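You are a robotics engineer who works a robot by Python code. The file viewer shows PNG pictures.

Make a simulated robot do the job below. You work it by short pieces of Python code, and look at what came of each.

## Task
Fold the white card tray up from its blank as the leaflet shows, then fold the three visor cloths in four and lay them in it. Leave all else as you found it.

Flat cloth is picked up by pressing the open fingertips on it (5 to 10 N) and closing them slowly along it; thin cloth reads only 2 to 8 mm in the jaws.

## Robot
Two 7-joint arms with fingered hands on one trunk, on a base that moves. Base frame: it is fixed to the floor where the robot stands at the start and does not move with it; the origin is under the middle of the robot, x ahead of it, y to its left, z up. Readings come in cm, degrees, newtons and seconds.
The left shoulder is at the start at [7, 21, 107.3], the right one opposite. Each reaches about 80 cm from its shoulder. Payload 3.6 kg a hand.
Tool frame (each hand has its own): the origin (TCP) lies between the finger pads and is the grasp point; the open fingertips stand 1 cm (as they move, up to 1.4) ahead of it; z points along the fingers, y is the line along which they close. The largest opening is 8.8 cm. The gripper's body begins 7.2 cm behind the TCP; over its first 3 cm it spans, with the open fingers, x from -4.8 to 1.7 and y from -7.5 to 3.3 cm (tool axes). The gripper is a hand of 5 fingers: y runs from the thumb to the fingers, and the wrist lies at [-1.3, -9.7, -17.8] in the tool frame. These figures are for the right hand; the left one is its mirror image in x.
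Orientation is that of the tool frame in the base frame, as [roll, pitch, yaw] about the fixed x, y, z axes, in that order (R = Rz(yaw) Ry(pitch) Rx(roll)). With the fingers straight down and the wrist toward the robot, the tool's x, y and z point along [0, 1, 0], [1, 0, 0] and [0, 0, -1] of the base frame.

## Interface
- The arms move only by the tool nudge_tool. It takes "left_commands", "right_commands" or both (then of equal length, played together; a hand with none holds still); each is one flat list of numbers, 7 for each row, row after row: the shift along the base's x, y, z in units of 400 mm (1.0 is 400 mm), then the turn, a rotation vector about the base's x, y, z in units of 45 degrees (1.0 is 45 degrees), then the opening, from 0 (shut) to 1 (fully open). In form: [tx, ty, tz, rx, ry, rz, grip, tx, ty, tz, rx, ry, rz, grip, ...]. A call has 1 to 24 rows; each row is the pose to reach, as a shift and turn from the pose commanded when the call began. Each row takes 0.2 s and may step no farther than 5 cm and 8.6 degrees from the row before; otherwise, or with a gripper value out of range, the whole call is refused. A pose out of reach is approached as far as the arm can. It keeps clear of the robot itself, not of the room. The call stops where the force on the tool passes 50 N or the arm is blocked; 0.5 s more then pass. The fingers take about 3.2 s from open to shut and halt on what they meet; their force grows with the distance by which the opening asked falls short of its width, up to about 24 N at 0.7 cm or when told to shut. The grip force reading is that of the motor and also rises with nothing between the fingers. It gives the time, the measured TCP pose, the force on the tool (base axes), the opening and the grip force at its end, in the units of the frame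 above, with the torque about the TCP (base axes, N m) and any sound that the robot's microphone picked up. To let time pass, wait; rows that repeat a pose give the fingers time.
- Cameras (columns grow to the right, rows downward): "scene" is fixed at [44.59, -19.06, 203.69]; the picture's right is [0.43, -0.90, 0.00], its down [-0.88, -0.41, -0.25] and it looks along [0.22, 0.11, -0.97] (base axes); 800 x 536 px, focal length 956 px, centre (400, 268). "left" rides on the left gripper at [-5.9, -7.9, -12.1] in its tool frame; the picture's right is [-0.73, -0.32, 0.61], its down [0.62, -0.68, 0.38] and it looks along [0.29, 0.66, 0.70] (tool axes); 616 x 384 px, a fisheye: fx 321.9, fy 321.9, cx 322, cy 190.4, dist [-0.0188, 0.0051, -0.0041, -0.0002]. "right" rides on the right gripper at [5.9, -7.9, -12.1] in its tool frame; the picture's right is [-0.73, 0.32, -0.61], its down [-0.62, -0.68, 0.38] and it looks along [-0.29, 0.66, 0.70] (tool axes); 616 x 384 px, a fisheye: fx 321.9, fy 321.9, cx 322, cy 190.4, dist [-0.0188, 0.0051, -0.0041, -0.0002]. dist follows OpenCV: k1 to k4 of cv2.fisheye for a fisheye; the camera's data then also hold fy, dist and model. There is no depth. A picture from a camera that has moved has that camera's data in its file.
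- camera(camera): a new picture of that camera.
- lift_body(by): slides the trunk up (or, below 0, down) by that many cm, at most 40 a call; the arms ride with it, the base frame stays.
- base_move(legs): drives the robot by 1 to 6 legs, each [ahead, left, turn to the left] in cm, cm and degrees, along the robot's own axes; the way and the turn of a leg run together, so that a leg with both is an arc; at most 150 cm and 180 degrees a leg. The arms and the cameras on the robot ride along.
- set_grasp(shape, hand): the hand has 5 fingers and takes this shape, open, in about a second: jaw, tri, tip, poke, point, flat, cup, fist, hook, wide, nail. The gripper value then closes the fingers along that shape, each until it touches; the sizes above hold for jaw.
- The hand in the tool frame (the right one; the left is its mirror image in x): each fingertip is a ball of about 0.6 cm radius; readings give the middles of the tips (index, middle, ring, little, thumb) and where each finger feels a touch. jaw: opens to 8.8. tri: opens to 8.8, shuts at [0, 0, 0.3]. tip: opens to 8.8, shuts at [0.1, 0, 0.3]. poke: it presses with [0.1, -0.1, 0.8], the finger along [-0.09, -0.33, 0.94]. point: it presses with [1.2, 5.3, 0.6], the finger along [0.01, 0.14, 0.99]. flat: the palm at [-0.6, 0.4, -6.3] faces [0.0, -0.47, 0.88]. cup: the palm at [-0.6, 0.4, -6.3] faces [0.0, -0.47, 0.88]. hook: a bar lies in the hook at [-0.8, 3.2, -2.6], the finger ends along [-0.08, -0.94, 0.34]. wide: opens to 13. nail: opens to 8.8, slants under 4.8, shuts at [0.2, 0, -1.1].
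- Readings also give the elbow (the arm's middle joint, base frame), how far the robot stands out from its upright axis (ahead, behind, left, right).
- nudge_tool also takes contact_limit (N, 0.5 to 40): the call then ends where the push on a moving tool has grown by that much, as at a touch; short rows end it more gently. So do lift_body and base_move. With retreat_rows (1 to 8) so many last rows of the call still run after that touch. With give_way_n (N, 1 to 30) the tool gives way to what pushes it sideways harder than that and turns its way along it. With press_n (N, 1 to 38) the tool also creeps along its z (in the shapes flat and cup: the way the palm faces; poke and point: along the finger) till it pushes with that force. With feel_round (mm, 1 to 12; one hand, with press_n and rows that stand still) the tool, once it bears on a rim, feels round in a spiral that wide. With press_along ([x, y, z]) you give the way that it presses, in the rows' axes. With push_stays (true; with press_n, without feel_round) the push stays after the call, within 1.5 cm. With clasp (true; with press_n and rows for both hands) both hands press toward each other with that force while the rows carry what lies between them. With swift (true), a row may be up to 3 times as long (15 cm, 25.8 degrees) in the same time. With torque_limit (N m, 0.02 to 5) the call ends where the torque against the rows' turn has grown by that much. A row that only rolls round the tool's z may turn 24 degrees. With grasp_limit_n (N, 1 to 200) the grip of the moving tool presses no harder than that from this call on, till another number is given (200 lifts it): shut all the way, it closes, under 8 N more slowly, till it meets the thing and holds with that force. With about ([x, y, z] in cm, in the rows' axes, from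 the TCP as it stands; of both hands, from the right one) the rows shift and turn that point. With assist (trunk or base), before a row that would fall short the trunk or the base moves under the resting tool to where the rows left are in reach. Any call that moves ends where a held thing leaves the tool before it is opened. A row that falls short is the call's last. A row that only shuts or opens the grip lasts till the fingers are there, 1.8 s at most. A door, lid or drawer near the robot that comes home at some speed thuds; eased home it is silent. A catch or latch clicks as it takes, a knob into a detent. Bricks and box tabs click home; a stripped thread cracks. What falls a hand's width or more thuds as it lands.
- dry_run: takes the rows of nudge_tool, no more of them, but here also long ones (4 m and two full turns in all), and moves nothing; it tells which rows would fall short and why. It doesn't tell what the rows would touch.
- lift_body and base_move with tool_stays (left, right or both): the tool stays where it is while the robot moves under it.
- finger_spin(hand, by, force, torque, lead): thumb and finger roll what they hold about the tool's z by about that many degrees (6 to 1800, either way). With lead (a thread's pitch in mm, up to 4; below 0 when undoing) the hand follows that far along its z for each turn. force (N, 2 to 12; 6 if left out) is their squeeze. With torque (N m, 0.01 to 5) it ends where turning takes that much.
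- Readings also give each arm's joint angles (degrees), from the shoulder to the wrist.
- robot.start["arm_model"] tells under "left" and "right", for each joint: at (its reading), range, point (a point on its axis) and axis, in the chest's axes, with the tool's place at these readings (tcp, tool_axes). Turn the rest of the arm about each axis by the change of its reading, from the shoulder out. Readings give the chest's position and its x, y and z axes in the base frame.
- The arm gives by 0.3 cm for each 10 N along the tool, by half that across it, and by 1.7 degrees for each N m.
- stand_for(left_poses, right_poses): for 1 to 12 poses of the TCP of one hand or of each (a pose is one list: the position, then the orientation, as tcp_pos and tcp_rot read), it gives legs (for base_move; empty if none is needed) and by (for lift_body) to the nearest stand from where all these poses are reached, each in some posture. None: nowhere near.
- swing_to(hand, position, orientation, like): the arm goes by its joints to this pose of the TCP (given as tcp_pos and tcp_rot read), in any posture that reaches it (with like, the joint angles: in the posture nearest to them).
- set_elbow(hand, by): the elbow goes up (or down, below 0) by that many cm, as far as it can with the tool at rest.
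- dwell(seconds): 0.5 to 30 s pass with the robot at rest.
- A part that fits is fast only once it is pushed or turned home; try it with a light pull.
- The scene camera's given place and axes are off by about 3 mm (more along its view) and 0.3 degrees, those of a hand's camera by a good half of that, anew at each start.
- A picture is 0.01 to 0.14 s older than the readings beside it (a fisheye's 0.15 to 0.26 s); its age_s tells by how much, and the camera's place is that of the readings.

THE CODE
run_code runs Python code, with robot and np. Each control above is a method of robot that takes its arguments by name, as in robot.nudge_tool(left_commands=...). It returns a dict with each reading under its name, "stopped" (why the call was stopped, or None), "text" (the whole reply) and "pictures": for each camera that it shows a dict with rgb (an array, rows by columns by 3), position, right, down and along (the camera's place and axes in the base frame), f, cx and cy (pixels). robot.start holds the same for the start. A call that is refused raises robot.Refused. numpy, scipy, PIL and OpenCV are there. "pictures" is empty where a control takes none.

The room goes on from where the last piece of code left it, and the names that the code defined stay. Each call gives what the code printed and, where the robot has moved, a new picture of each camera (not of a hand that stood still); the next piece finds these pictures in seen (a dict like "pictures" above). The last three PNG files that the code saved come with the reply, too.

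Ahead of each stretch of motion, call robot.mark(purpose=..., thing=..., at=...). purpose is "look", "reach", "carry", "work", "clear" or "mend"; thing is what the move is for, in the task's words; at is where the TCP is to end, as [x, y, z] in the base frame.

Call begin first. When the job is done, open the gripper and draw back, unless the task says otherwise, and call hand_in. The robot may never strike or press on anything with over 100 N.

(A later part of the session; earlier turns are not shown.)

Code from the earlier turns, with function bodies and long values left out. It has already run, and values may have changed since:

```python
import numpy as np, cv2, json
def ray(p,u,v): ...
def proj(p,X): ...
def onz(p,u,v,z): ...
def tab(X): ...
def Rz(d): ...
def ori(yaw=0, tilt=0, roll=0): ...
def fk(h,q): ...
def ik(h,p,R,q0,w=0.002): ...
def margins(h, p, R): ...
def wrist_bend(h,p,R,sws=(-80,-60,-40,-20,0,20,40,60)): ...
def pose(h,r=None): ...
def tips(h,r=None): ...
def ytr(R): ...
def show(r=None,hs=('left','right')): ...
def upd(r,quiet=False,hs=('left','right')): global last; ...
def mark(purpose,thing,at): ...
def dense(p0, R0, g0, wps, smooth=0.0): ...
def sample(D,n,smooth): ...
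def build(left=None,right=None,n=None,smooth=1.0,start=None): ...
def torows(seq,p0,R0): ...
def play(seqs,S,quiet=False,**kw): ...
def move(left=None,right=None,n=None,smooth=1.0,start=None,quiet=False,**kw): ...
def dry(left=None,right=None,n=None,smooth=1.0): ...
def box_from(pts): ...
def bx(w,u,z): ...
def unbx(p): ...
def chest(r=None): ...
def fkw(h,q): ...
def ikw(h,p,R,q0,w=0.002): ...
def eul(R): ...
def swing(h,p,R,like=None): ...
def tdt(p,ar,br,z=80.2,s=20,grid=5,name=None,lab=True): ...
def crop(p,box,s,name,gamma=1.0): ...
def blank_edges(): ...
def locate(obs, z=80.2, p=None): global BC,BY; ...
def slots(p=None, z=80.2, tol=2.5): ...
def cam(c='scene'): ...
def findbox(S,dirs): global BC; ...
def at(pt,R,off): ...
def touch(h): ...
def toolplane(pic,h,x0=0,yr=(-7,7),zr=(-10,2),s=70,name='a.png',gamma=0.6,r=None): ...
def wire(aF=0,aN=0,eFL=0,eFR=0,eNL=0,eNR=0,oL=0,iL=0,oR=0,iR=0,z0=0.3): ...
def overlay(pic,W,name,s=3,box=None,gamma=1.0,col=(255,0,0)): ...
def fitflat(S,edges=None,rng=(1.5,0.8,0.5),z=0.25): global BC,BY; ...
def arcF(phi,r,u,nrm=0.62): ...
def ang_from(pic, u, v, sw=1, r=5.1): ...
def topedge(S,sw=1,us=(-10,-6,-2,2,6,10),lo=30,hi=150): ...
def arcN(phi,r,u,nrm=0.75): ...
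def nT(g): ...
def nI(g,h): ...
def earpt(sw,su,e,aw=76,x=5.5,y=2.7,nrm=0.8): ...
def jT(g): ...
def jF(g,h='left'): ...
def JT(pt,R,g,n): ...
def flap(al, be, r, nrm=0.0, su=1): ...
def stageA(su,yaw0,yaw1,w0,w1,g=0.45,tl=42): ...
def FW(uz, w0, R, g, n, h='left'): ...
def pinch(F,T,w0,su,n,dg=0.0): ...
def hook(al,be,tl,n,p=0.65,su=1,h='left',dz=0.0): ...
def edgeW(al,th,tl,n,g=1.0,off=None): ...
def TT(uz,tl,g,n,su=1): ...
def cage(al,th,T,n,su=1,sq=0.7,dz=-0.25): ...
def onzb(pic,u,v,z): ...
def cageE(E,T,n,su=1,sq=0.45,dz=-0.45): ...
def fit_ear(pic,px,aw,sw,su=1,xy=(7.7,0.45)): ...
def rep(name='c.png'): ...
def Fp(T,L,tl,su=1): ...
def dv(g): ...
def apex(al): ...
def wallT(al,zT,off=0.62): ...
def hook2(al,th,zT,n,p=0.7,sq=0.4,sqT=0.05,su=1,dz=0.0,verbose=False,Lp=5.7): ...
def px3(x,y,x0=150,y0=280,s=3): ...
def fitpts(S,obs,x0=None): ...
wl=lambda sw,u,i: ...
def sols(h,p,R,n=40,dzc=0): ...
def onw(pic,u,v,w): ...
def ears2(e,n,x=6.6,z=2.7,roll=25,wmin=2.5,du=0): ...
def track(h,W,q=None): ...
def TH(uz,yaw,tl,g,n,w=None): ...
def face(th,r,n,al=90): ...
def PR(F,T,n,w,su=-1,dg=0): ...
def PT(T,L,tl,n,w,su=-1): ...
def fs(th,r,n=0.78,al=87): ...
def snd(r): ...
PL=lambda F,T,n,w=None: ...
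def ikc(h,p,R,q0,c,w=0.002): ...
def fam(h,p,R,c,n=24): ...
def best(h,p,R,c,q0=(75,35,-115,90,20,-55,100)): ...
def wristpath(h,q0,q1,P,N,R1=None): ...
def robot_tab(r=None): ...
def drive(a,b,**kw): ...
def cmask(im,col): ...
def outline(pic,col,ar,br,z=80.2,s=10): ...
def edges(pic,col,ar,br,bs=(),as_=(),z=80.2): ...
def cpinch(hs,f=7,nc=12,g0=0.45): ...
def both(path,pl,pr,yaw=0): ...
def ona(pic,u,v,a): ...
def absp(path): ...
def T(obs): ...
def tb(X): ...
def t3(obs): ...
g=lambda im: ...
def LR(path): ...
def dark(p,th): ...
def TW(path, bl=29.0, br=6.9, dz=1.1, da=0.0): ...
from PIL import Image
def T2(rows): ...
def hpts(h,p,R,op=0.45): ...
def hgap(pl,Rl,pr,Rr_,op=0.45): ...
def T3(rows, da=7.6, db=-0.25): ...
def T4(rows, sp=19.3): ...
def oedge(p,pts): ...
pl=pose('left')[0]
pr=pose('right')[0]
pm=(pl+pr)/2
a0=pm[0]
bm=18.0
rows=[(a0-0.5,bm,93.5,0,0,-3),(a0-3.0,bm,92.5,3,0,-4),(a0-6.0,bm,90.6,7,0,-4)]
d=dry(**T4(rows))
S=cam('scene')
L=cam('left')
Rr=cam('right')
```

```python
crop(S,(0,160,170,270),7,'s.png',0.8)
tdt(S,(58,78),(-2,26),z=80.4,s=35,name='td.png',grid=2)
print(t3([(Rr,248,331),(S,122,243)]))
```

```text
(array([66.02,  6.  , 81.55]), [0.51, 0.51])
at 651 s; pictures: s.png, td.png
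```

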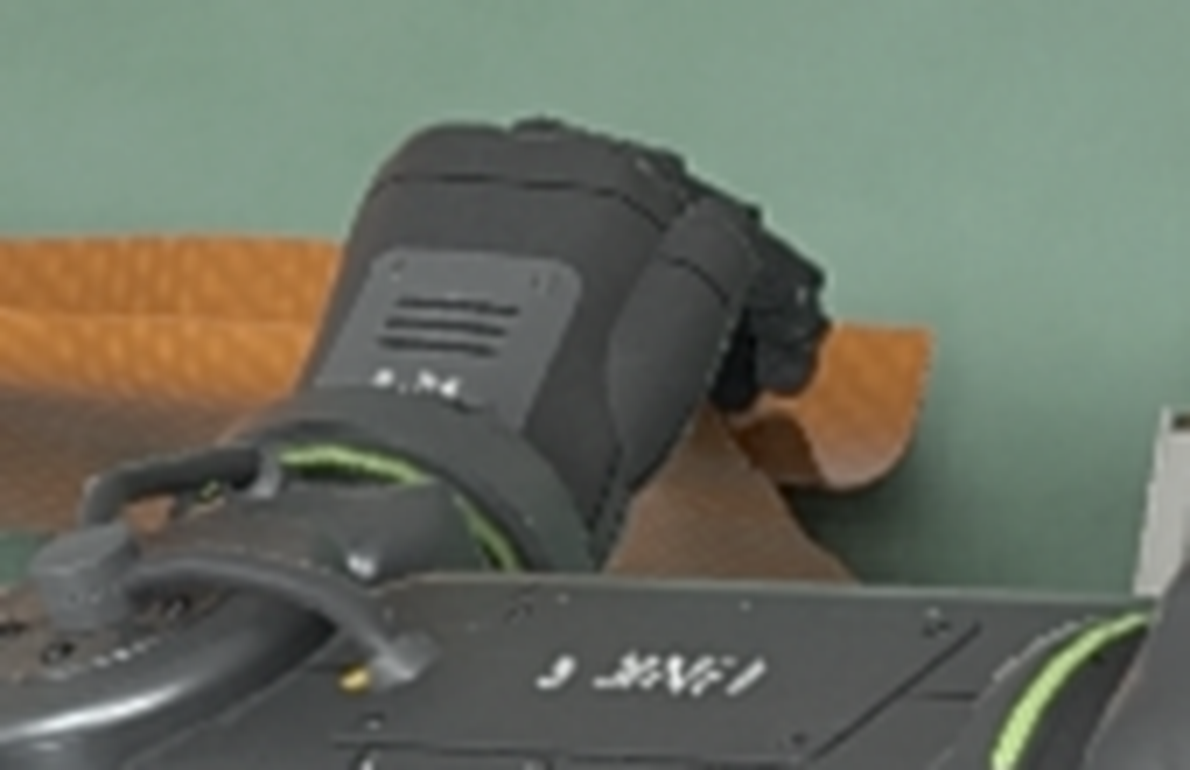

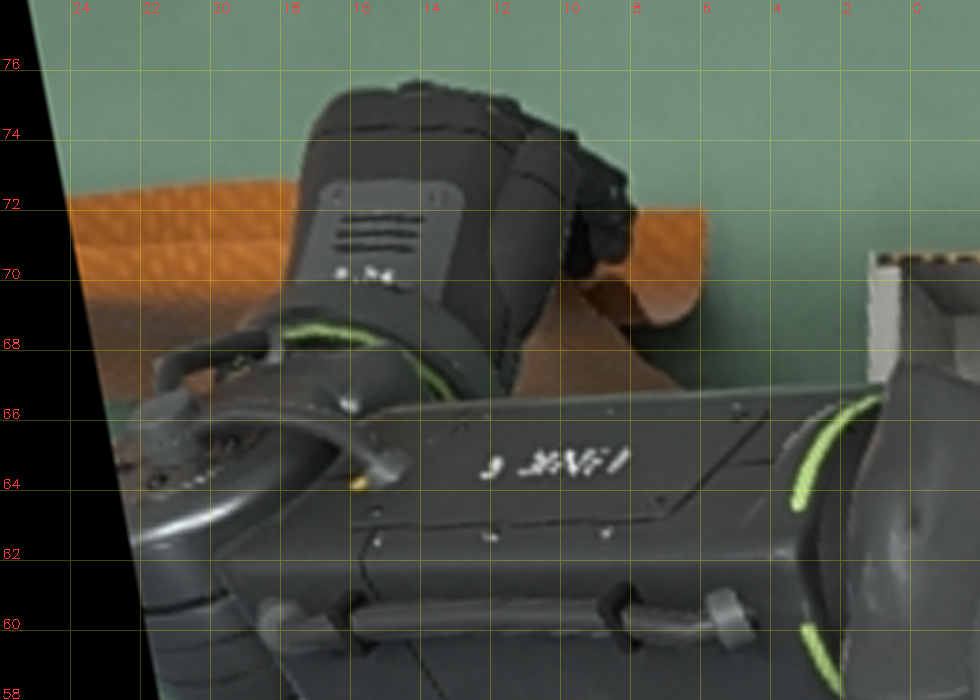

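```python
crop(Rr,(170,230,350,350),6,'r.png',0.7)
Image.fromarray(np.vstack([tdt(p,(60,76),(0,34),z=80.5,s=28,grid=2) for p in (L,Rr)])).save('td.png')
```

```text
at 651 s; pictures: r.png, td.png
```

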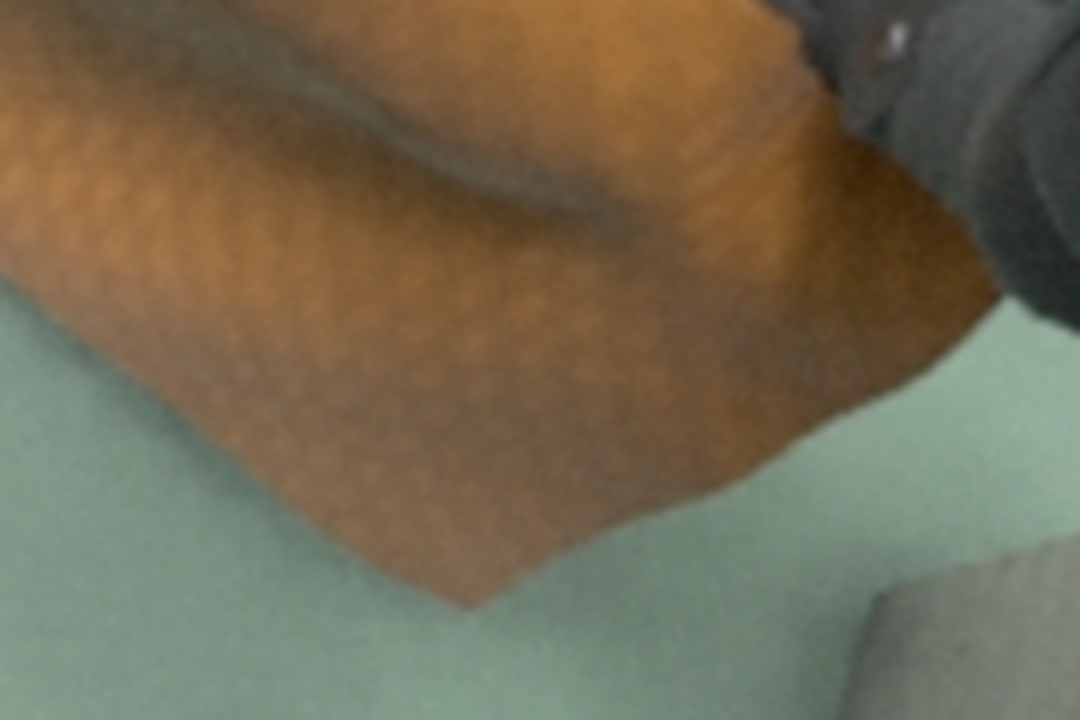

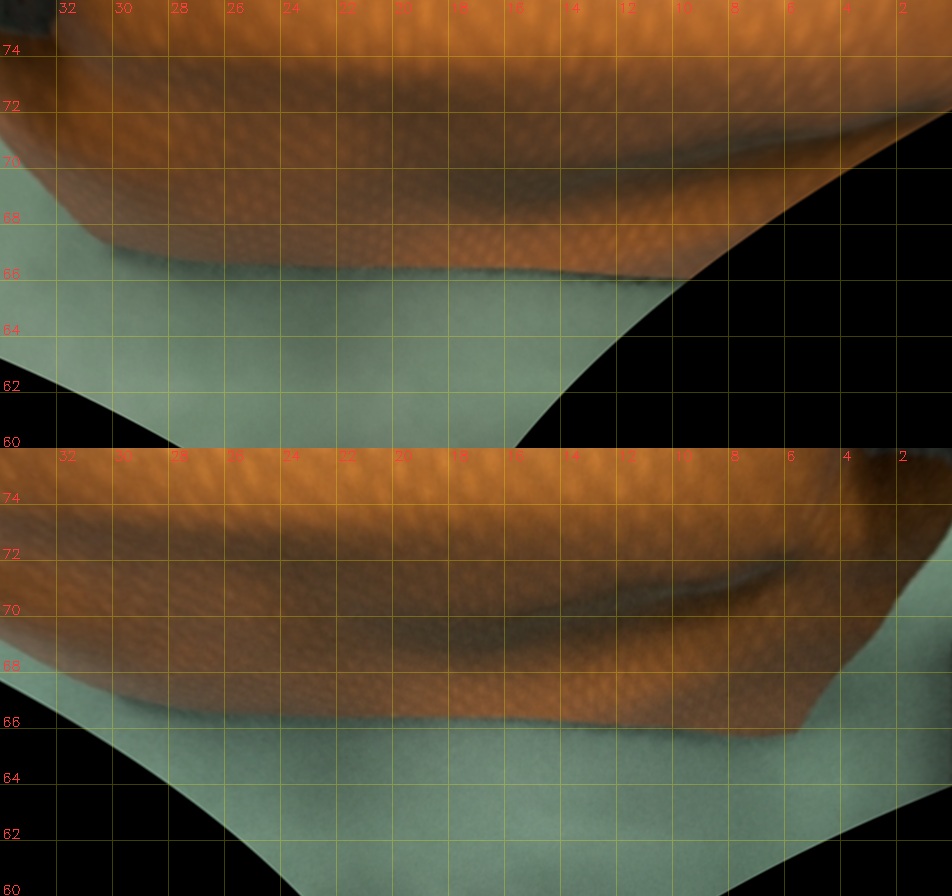

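```python
crop(S,(85,195,150,255),16,'s.png',0.6)
# side edge of near half: points in the right camera, intersected with the scene camera's edge line
e1=np.array([103.,219.]);e2=np.array([122.5,243.])
def on_line(p,u,v):
    zs=np.arange(79.5,91,0.02); best_=None
    uv=np.array([proj(S,onz(p,u,v,z)) for z in zs]); dd=e2-e1; n=np.array([-dd[1],dd[0]])/np.linalg.norm(dd)
    dist=(uv-e1)@n; i=np.abs(dist).argmin(); return tab(onz(p,u,v,zs[i])).round(1).tolist(),uv[i].round(0).tolist(),round(float(dist[i]),1),(uv[-1]-uv[0]).round(0)
for u,v in[(248,331),(272,317),(295,308),(320,294),(337,279)]: print(on_line(Rr,u,v))
print(tab(onz(S,133,207,80.4)),tab(onz(S,30,194,80.4)),tab(onz(S,0,195,80.4)))
```

```text
([65.9, 5.5, 80.4], [128.0, 250.0], 0.0, array([-69.,   5.]))
([66.4, 5.7, 83.8], [120.0, 240.0], 0.1, array([-75.,  12.]))
([66.5, 5.7, 86.3], [114.0, 233.0], 0.0, array([-81.,  18.]))
([66.8, 5.9, 88.7], [108.0, 226.0], -0.1, array([-89.,  26.]))
([67.1, 6.1, 90.2], [103.0, 219.0], 0.0, array([-95.,  34.]))
[71.97329941  5.79025176 80.4       ] [72.65449722 20.01561267 80.4       ] [72.1767768  24.05055523 80.4       ]
at 651 s; pictures: s.png
```

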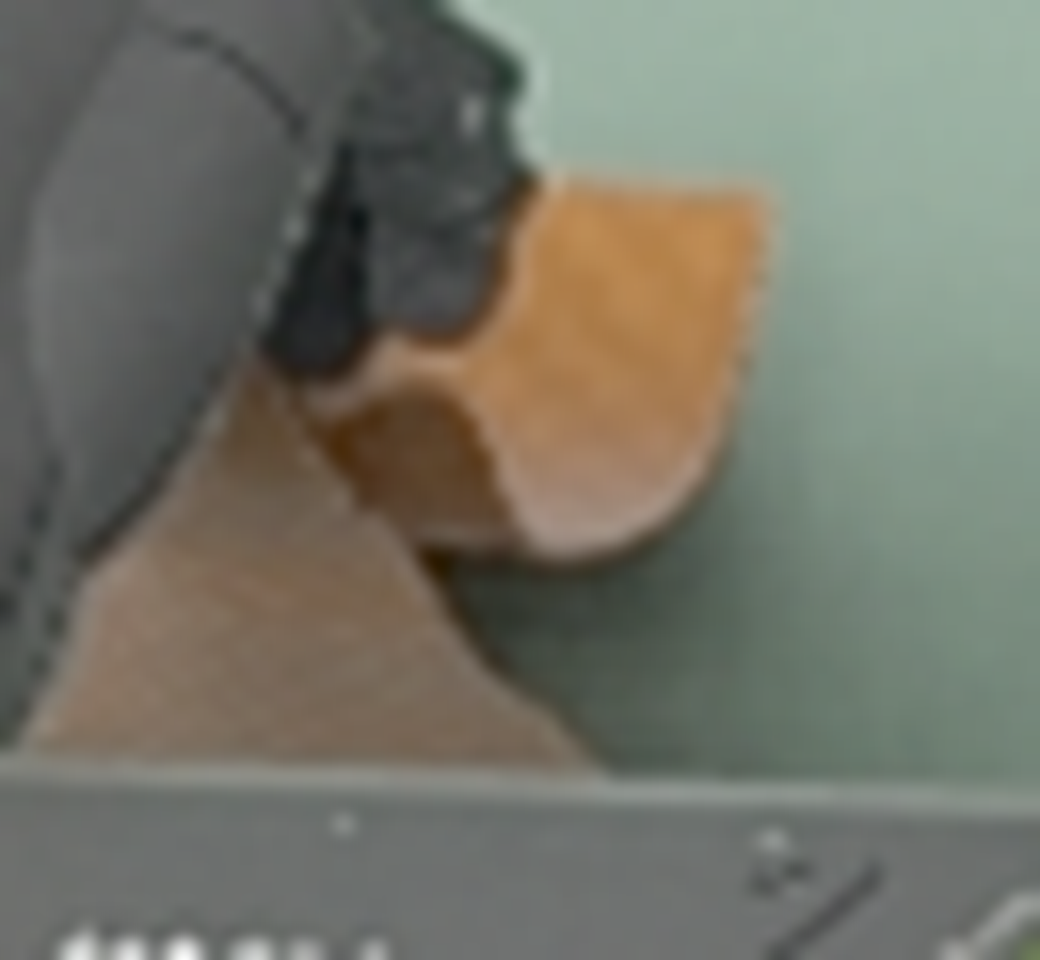

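```python
def T5(rows,sp=19.25,bm=18.0):
    # rows: (aL,zL,aR,zR,tilt,g,n)
    WL=[];WR=[]
    for aL,zL,aR,zR,t,gg,n in rows:
        db=np.sqrt(sp**2-(aL-aR)**2-(zL-zR)**2)
        WL.append((np.array([aL,bm+db/2,zL]),ori(0,t),gg,n));WR.append((np.array([aR,bm-db/2,zR]),ori(0,t),gg,n))
    return dict(left=WL,right=WR)
rows=[(64.5,93.8,64.5,94.6,2,0,-4),(60,95.0,60,96.1,-3,0,-4),(56,95.0,56,96.1,-6,0,-5)]
d=dry(**T5(rows))
if d['text'].startswith('every'):
    mark('mend','orange visor cloth (first fold)',(56,8.4,96.1))
    r=move(**T5(rows))
S=cam('scene');L=cam('left');Rr=cam('right')
crop(Rr,(0,0,360,384),3,'r.png',0.6)
crop(L,(290,0,616,384),3,'l.png',0.6)
crop(S,(0,230,170,380),6,'s.png',0.7)
```

```text
13 rows: every row is in reach
left fingertips at the last pose, as now bent (base frame): [[43.6, 45.6, 94.5], [43.0, 46.7, 94.7], [42.3, 47.9, 94.9], [42.0, 49.2, 95.9], [42.9, 45.6, 94.9]]
right fingertips at the last pose, as now bent (base frame): [[49.9, 28.5, 95.5], [50.6, 26.9, 95.6], [50.5, 25.5, 96.0], [51.2, 24.4, 97.0], [50.2, 28.0, 96.2]]
t 654.5 stopped None | robot [8.67, 13.22, 20.9] chest z 121.68
  * left joints allow a turn about the tool's z of [50.0, -110.0]
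  * right joints allow a turn about the tool's z of [100.0, -60.0]
  left [55.99 27.68 95.  ] [ 0.1 -5.8 -0.1] F [-0.2 -0.3 -0.8] w 0.28 gf 23.9 elb [ 39.  55. 125.] q [104, 56, -124, 133, 47, -65, 91]
  right [55.98  8.37 96.08] [ 0.  -5.8  0.2] F [ 0.1 -0.5  0.1] w 0.09 gf 24.1 elb [ 49. -19. 129.] q [107, 18, -120, 122, 58, -70, 113]
at 655 s; pictures: scene, right, left, r.png, l.png, s.png
```

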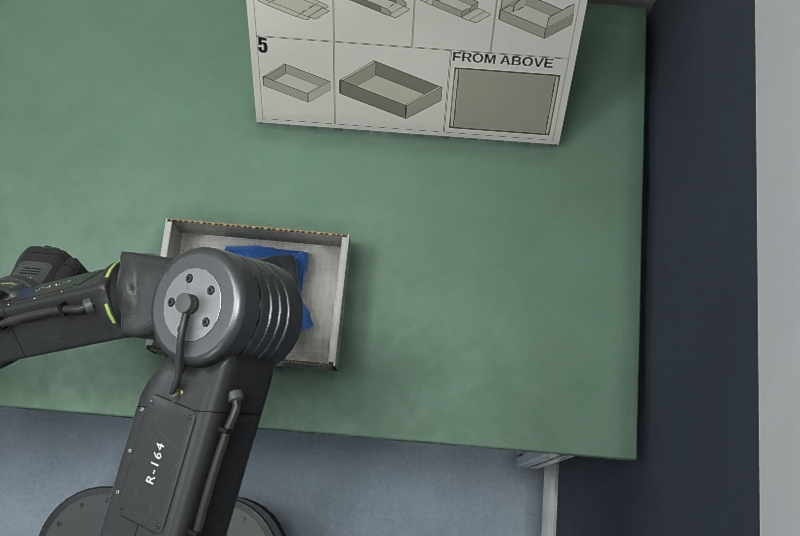

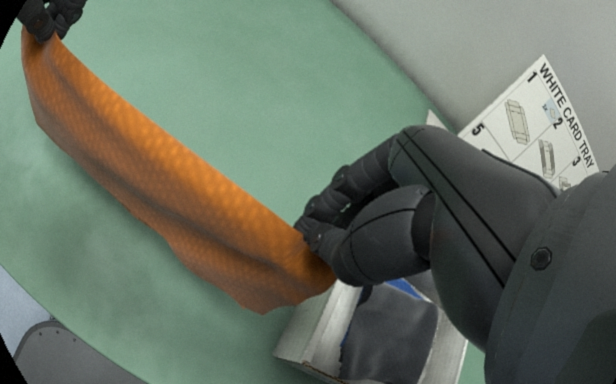

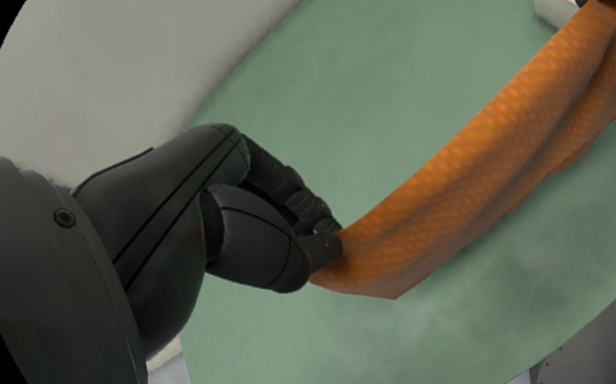

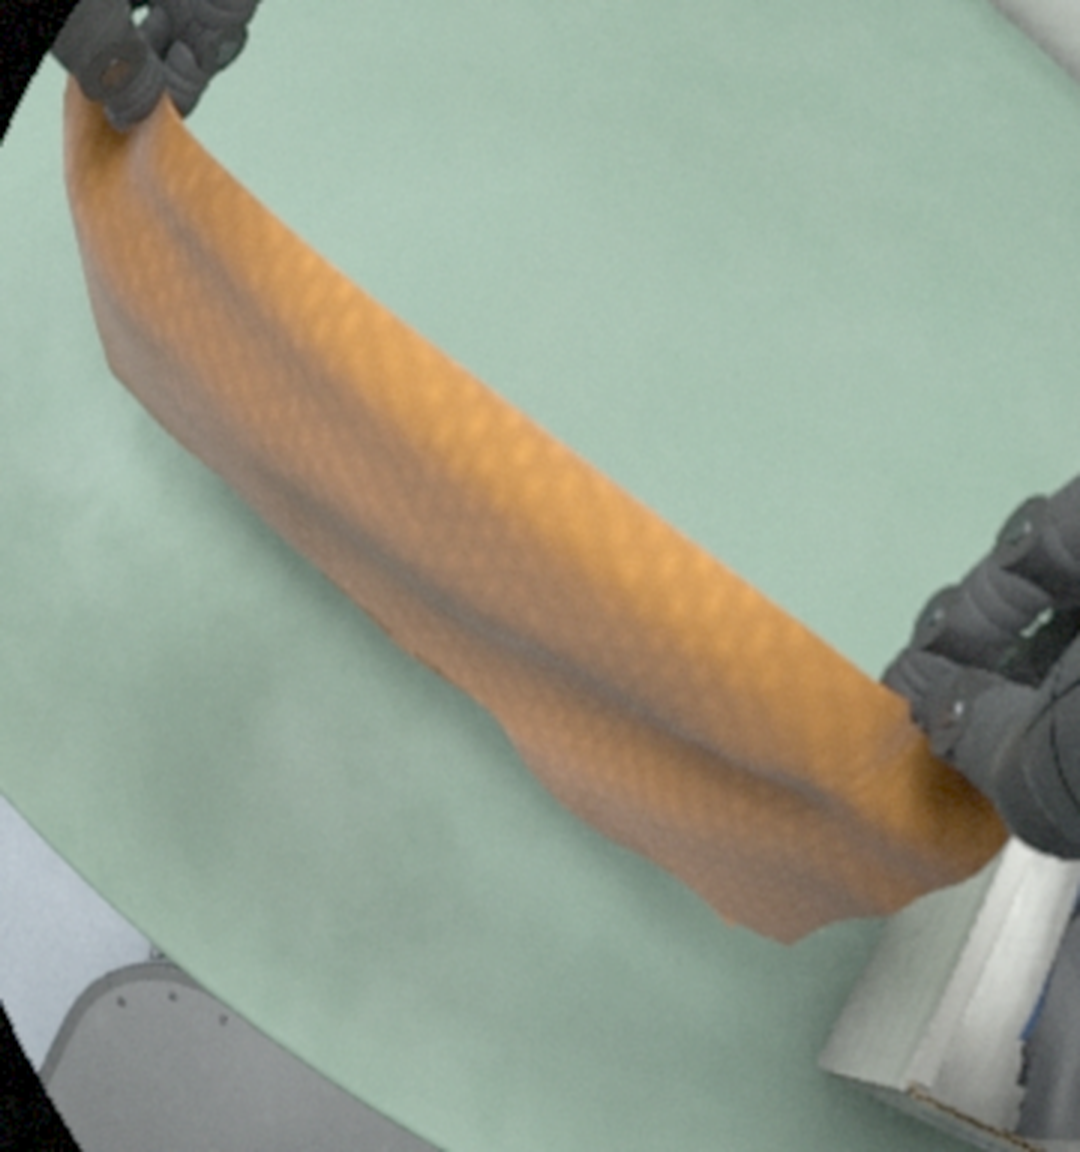

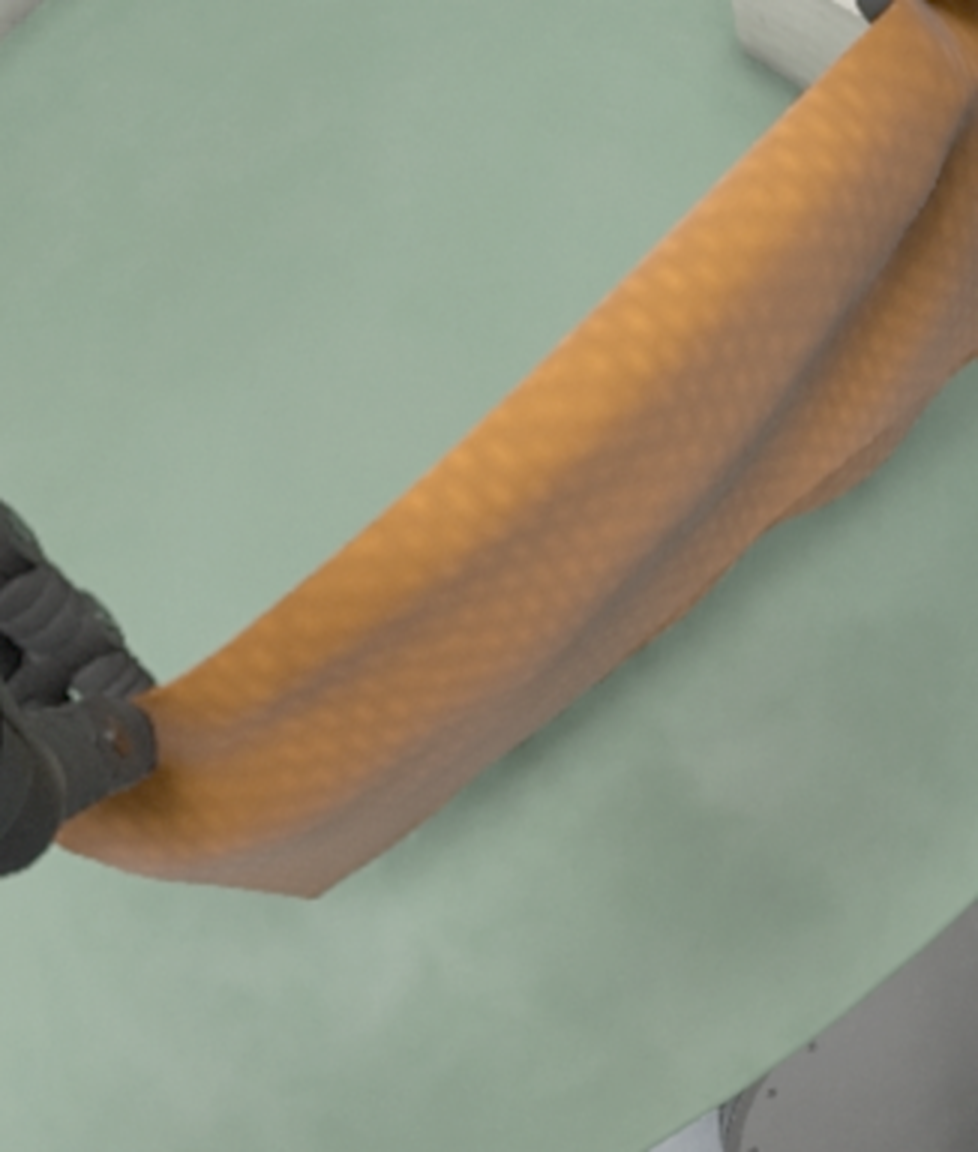

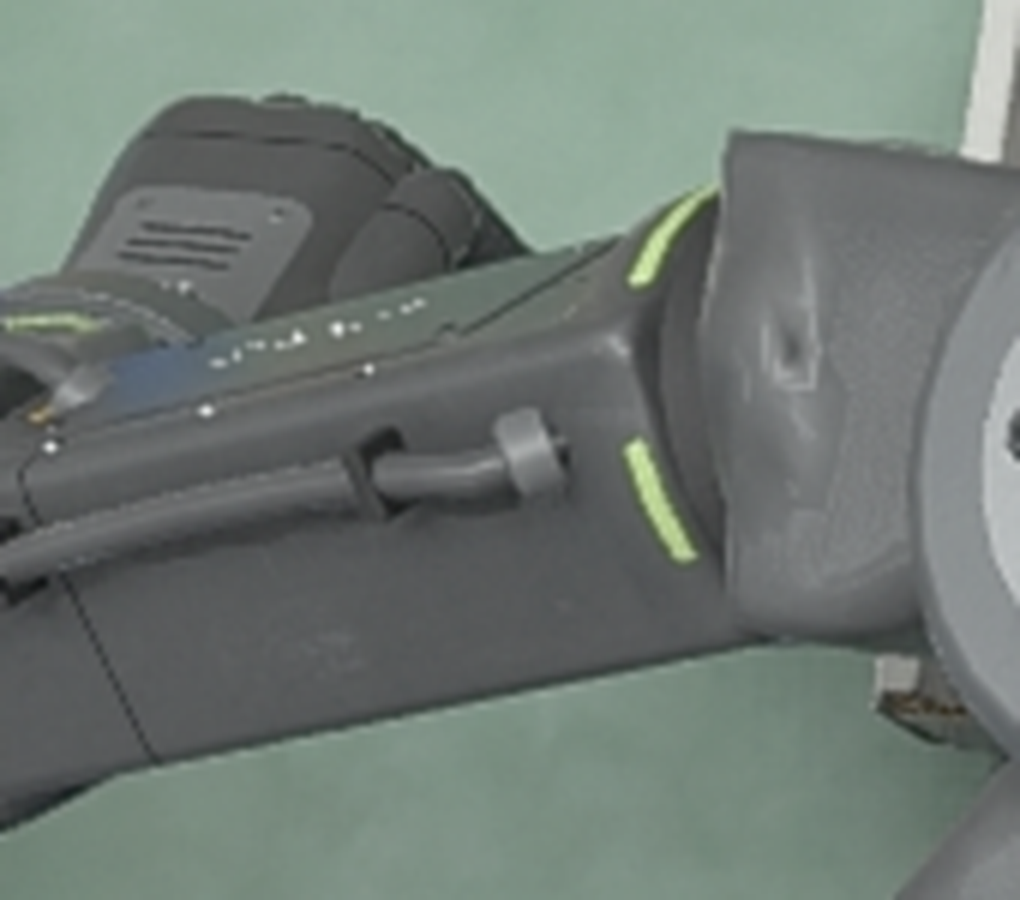

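```python
print(t3([(L,395,299),(Rr,37.5,124)]))
def enh(p,box,s,name):
    im=p['rgb'][box[1]:box[3],box[0]:box[2]].astype(np.float32)
    im=cv2.GaussianBlur(im,(0,0),0.6); im=cv2.resize(im,None,fx=s,fy=s,interpolation=cv2.INTER_CUBIC)
    lab=cv2.cvtColor(np.clip(im,0,255).astype(np.uint8),cv2.COLOR_RGB2LAB); lab[...,0]=cv2.createCLAHE(4.0,(4,4)).apply(lab[...,0])
    Image.fromarray(cv2.cvtColor(lab,cv2.COLOR_LAB2RGB)).save(name)
enh(Rr,(140,200,340,330),6,'r.png'); enh(L,(460,90,616,260),6,'l.png'); enh(L,(300,200,470,310),6,'l2.png')
for u,v in [(166,238),(185,265),(243,308),(263,314)]:
    print([(z,tab(onz(Rr,u,v,z))[:2].round(1).tolist(),proj(L,onz(Rr,u,v,z)).round(0).tolist()) for z in (81,83,85,87)])
```

```text
(array([55.38, 30.56, 81.45]), [0.02, 0.02])
[(81, [55.9, 14.2], [544.0, 178.0]), (83, [55.4, 14.2], [548.0, 173.0]), (85, [54.9, 14.2], [554.0, 168.0]), (87, [54.5, 14.2], [560.0, 161.0])]
[(81, [55.0, 11.5], [571.0, 165.0]), (83, [54.6, 11.7], [576.0, 161.0]), (85, [54.2, 11.9], [581.0, 155.0]), (87, [53.7, 12.1], [587.0, 149.0])]
[(81, [54.7, 5.0], [615.0, 122.0]), (83, [54.3, 5.6], [619.0, 118.0]), (85, [53.9, 6.3], [623.0, 113.0]), (87, [53.6, 7.0], [627.0, 107.0])]
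[(81, [55.3, 3.0], [622.0, 105.0]), (83, [54.8, 3.8], [625.0, 101.0]), (85, [54.4, 4.6], [628.0, 97.0]), (87, [54.0, 5.4], [632.0, 91.0])]
at 655 s; pictures: r.png, l.png, l2.png
```

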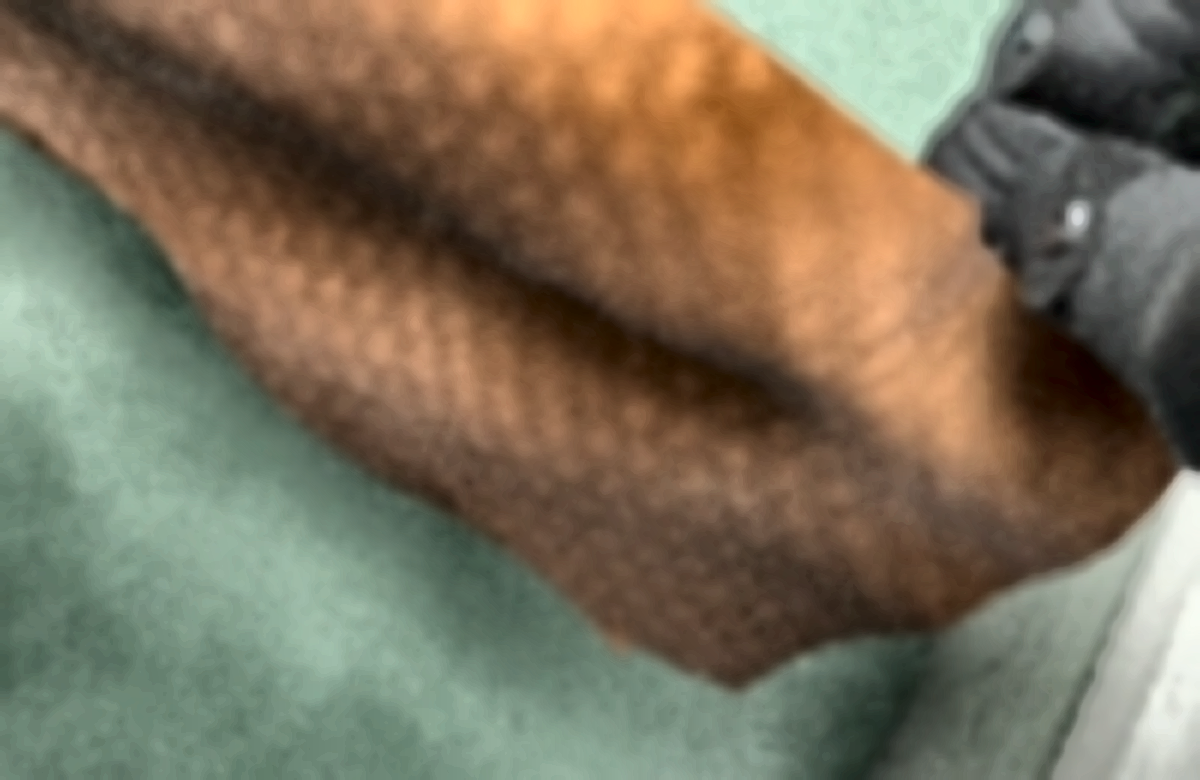

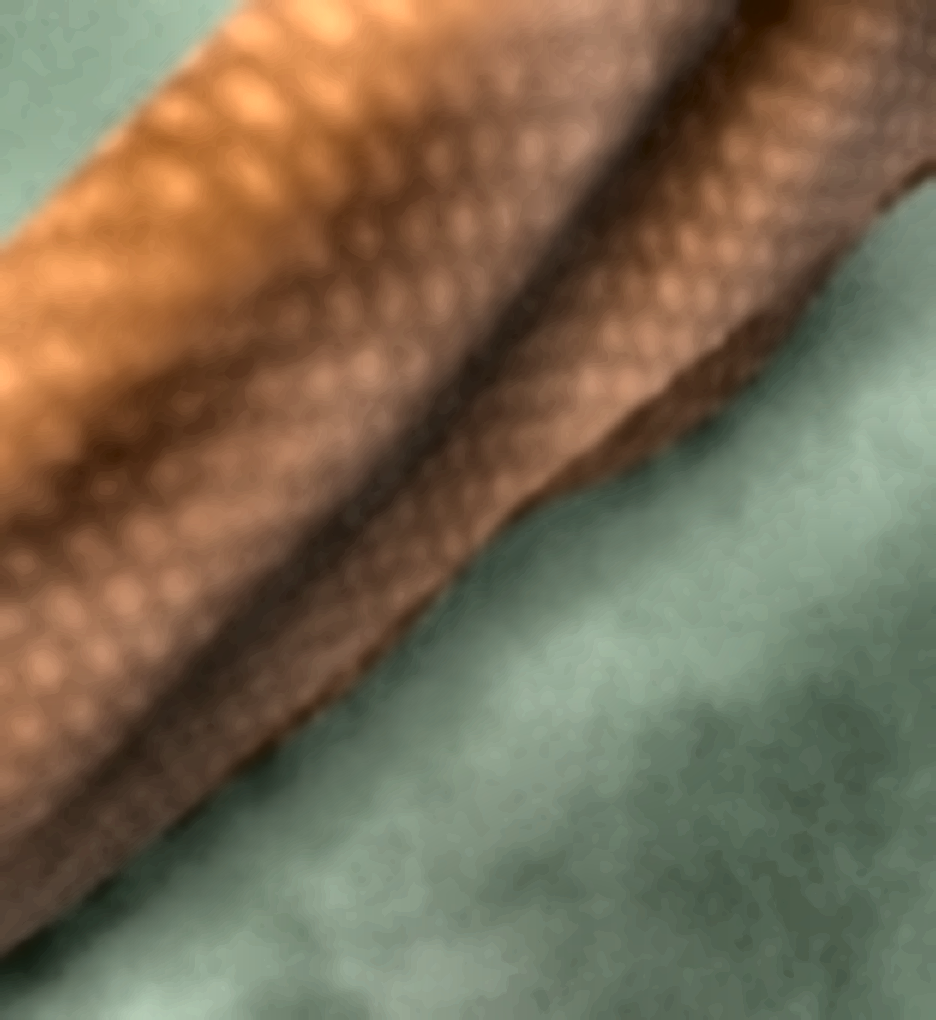

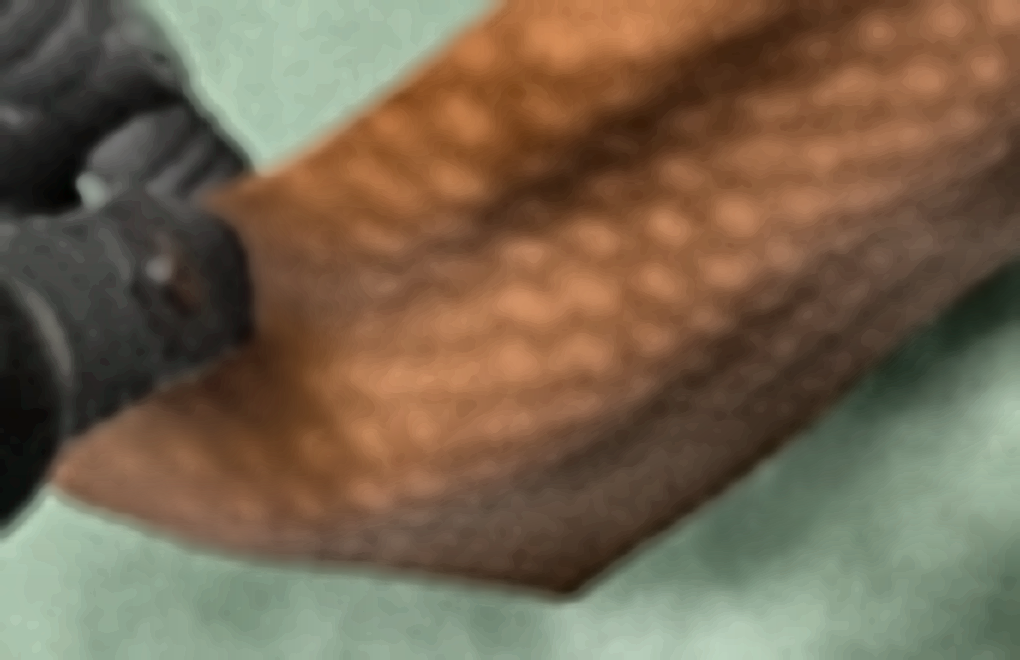

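```python
rows=[(56.8,93.2,56.8,93.7,-7,0,-3),(60.0,92.5,60.0,92.8,-9,0,-5),(63.0,91.2,63.0,91.3,-12,0,-4)]
d=dry(**T5(rows))
if d['text'].startswith('every'):
    mark('work','orange visor cloth (first fold)',(70,8.4,82))
    r=move(**T5(rows))
S=cam('scene');L=cam('left');Rr=cam('right')
enh(Rr,(0,0,360,384),3,'r.png')
enh(L,(290,0,616,384),3,'l.png')
Image.fromarray(np.vstack([tdt(p,(52,68),(0,34),z=80.5,s=28,grid=2) for p in (L,Rr)])).save('td.png')
```

```text
12 rows: every row is in reach
left fingertips at the last pose, as now bent (base frame): [[50.2, 48.0, 90.6], [49.6, 49.1, 90.8], [48.8, 50.3, 91.0], [48.7, 51.6, 92.0], [49.5, 48.1, 91.2]]
right fingertips at the last pose, as now bent (base frame): [[56.5, 31.0, 90.7], [57.0, 29.5, 90.8], [57.0, 28.0, 91.2], [57.9, 26.9, 92.2], [56.8, 30.5, 91.4]]
t 657.8 stopped None | robot [8.67, 13.22, 20.9] chest z 121.74
  * left joints allow a turn about the tool's z of [120.0, -90.0]
  * right joints allow a turn about the tool's z of [70.0, -120.0]
  left [62.96 27.55 91.13] [ -0.1 -11.8  -0.1] F [-0.9  0.2 -0.5] w 0.28 gf 24.6 elb [ 43.  51. 124.] q [99, 46, -123, 111, 58, -55, 79]
  right [63.03  8.4  91.29] [ -0.  -12.   -0.2] F [-0.4 -0.6 -0.1] w 0.09 gf 24.2 elb [ 50. -17. 125.] q [99, 16, -121, 100, 65, -60, 96]
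at 658 s; pictures: scene, right, left, r.png, l.png, td.png
```

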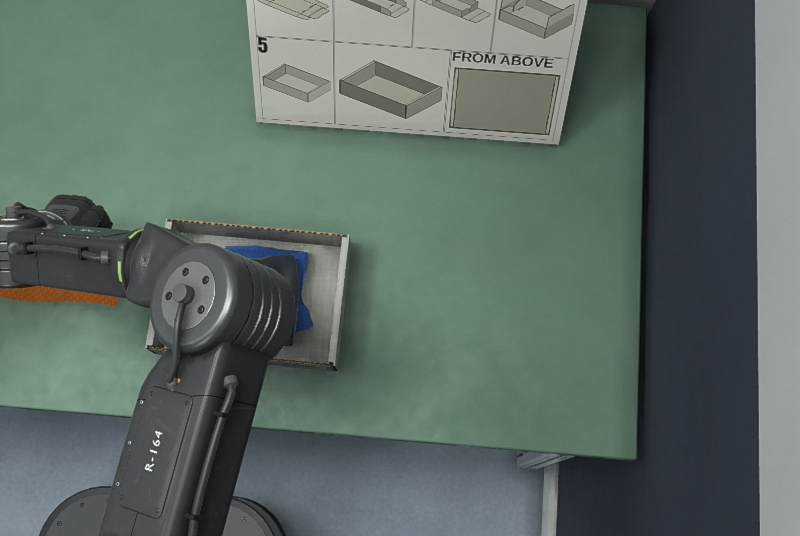

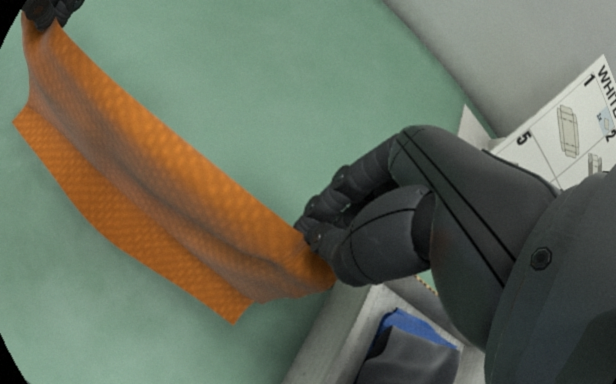

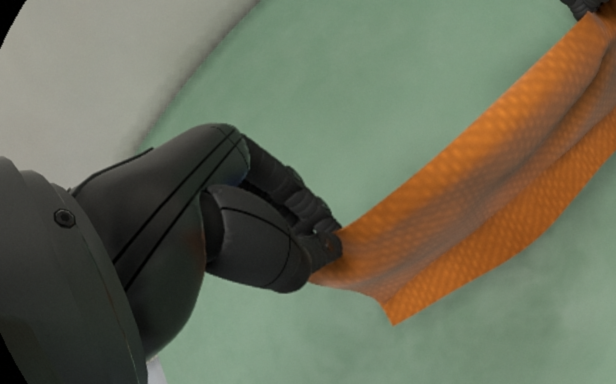

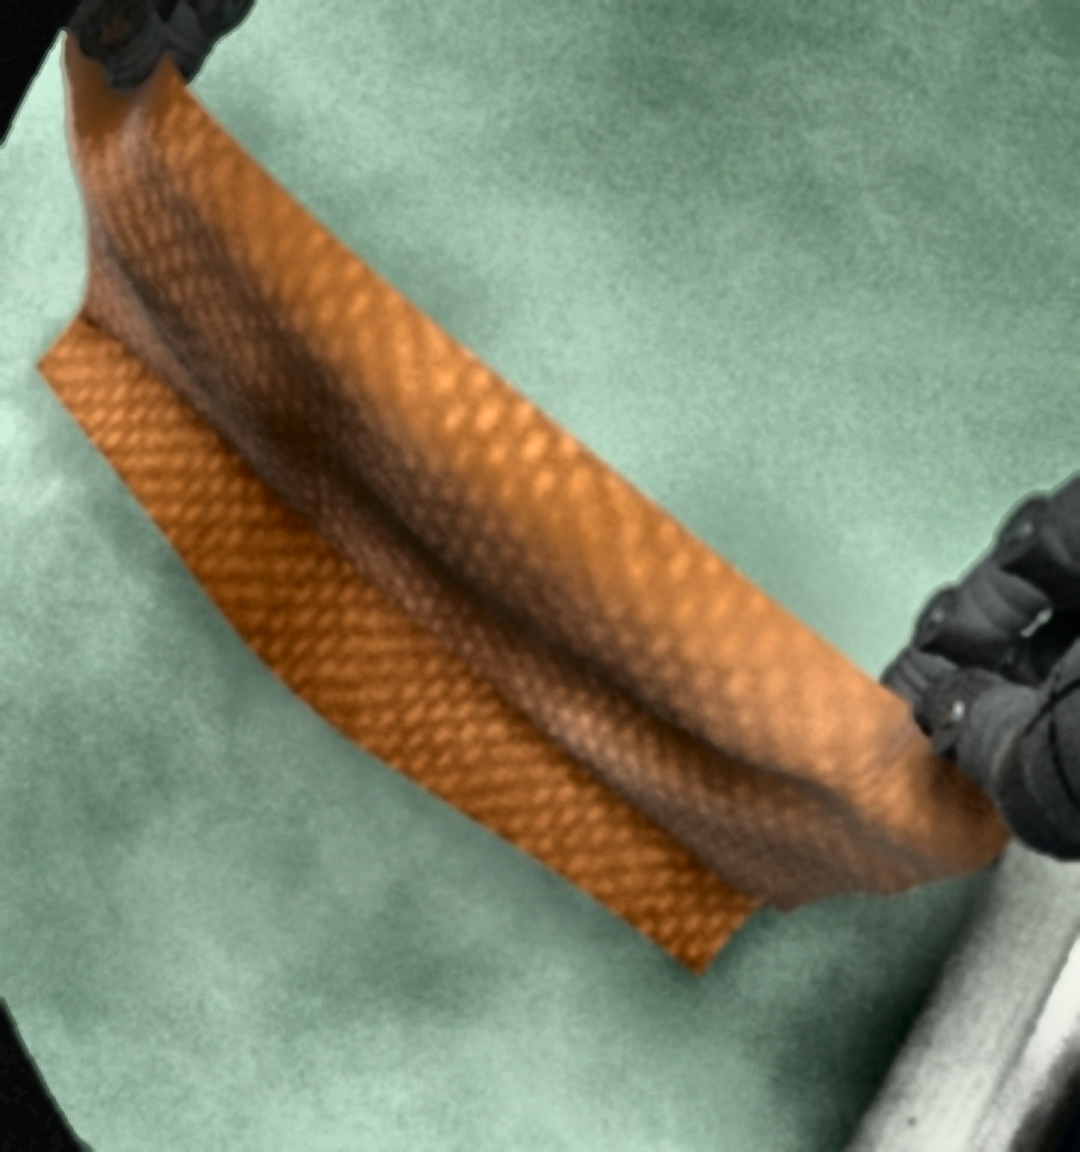

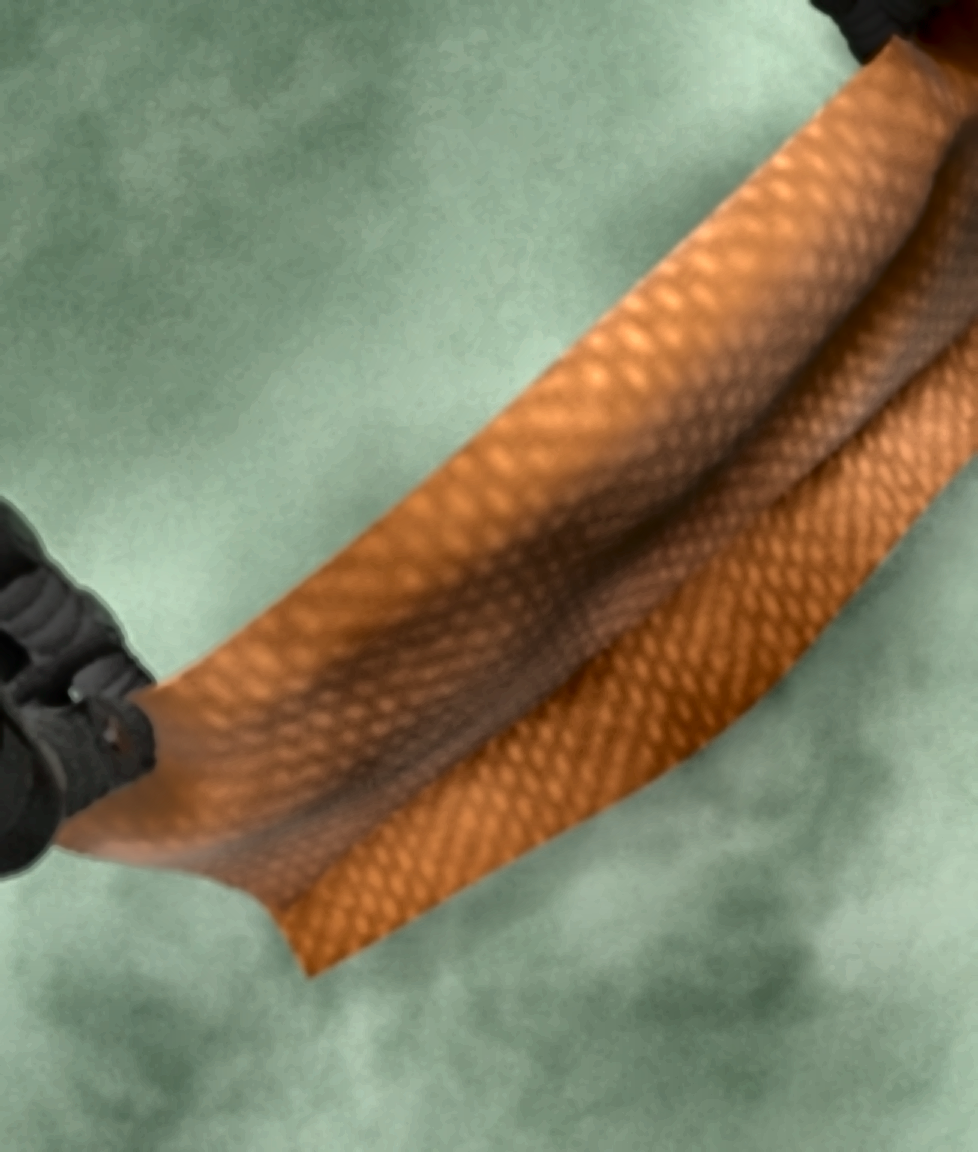

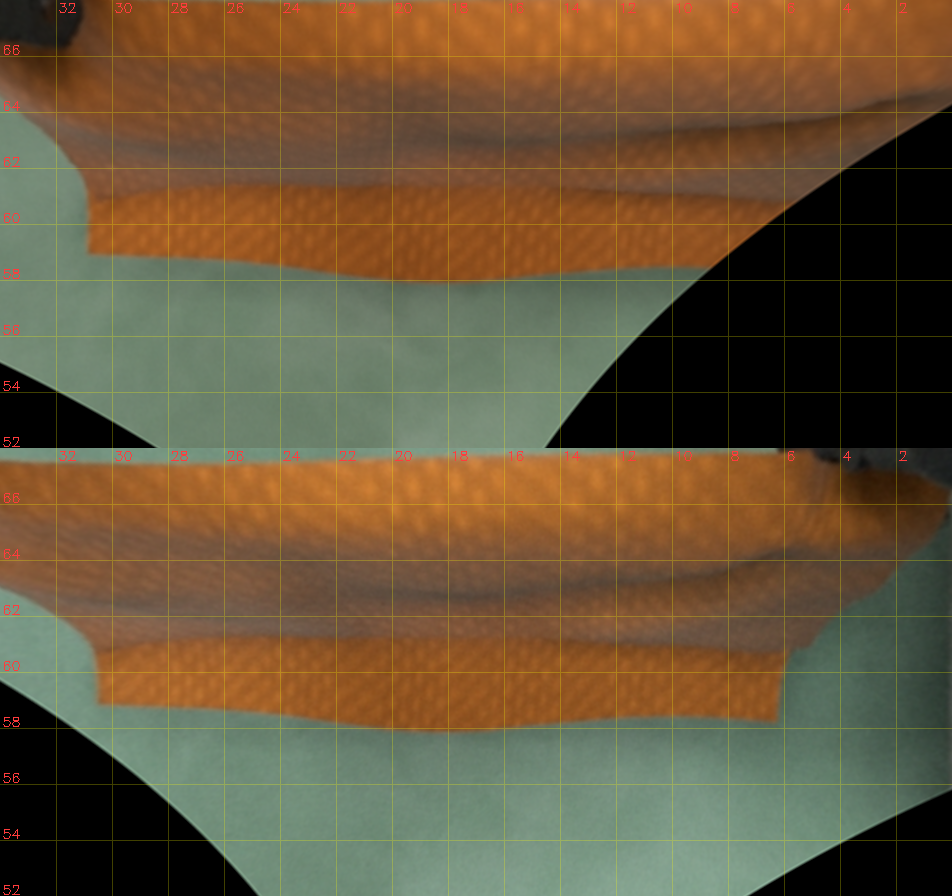

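```python
rows=[(65.8,88.3,65.8,88.3,-15,0,-5)]
r=move(**T5(rows))
S=cam('scene');L=cam('left');Rr=cam('right')
enh(Rr,(0,0,360,384),3,'r.png')
enh(L,(290,0,616,384),3,'l.png')
Image.fromarray(np.vstack([tdt(p,(54,70),(0,34),z=80.6,s=28,grid=2) for p in (L,Rr)])).save('td.png')
```

```text
t 659.4 stopped None | robot [8.67, 13.22, 20.9] chest z 121.74
  * left joints allow a turn about the tool's z of [100.0, -80.0]
  * right joints allow a turn about the tool's z of [70.0, -110.0]
  left [65.81 27.63 88.35] [ -0.  -14.9   0. ] F [-0.9 -0.1 -0.6] w 0.28 gf 23.5 elb [ 45.  49. 122.] q [95, 41, -122, 100, 65, -51, 71]
  right [65.83  8.34 88.29] [  0.  -15.    0.1] F [-0.  -0.1 -0.2] w 0.09 gf 24.3 elb [ 50. -16. 122.] q [94, 14, -121, 89, 70, -56, 86]
at 659 s; pictures: scene, right, left, r.png, l.png, td.png
```

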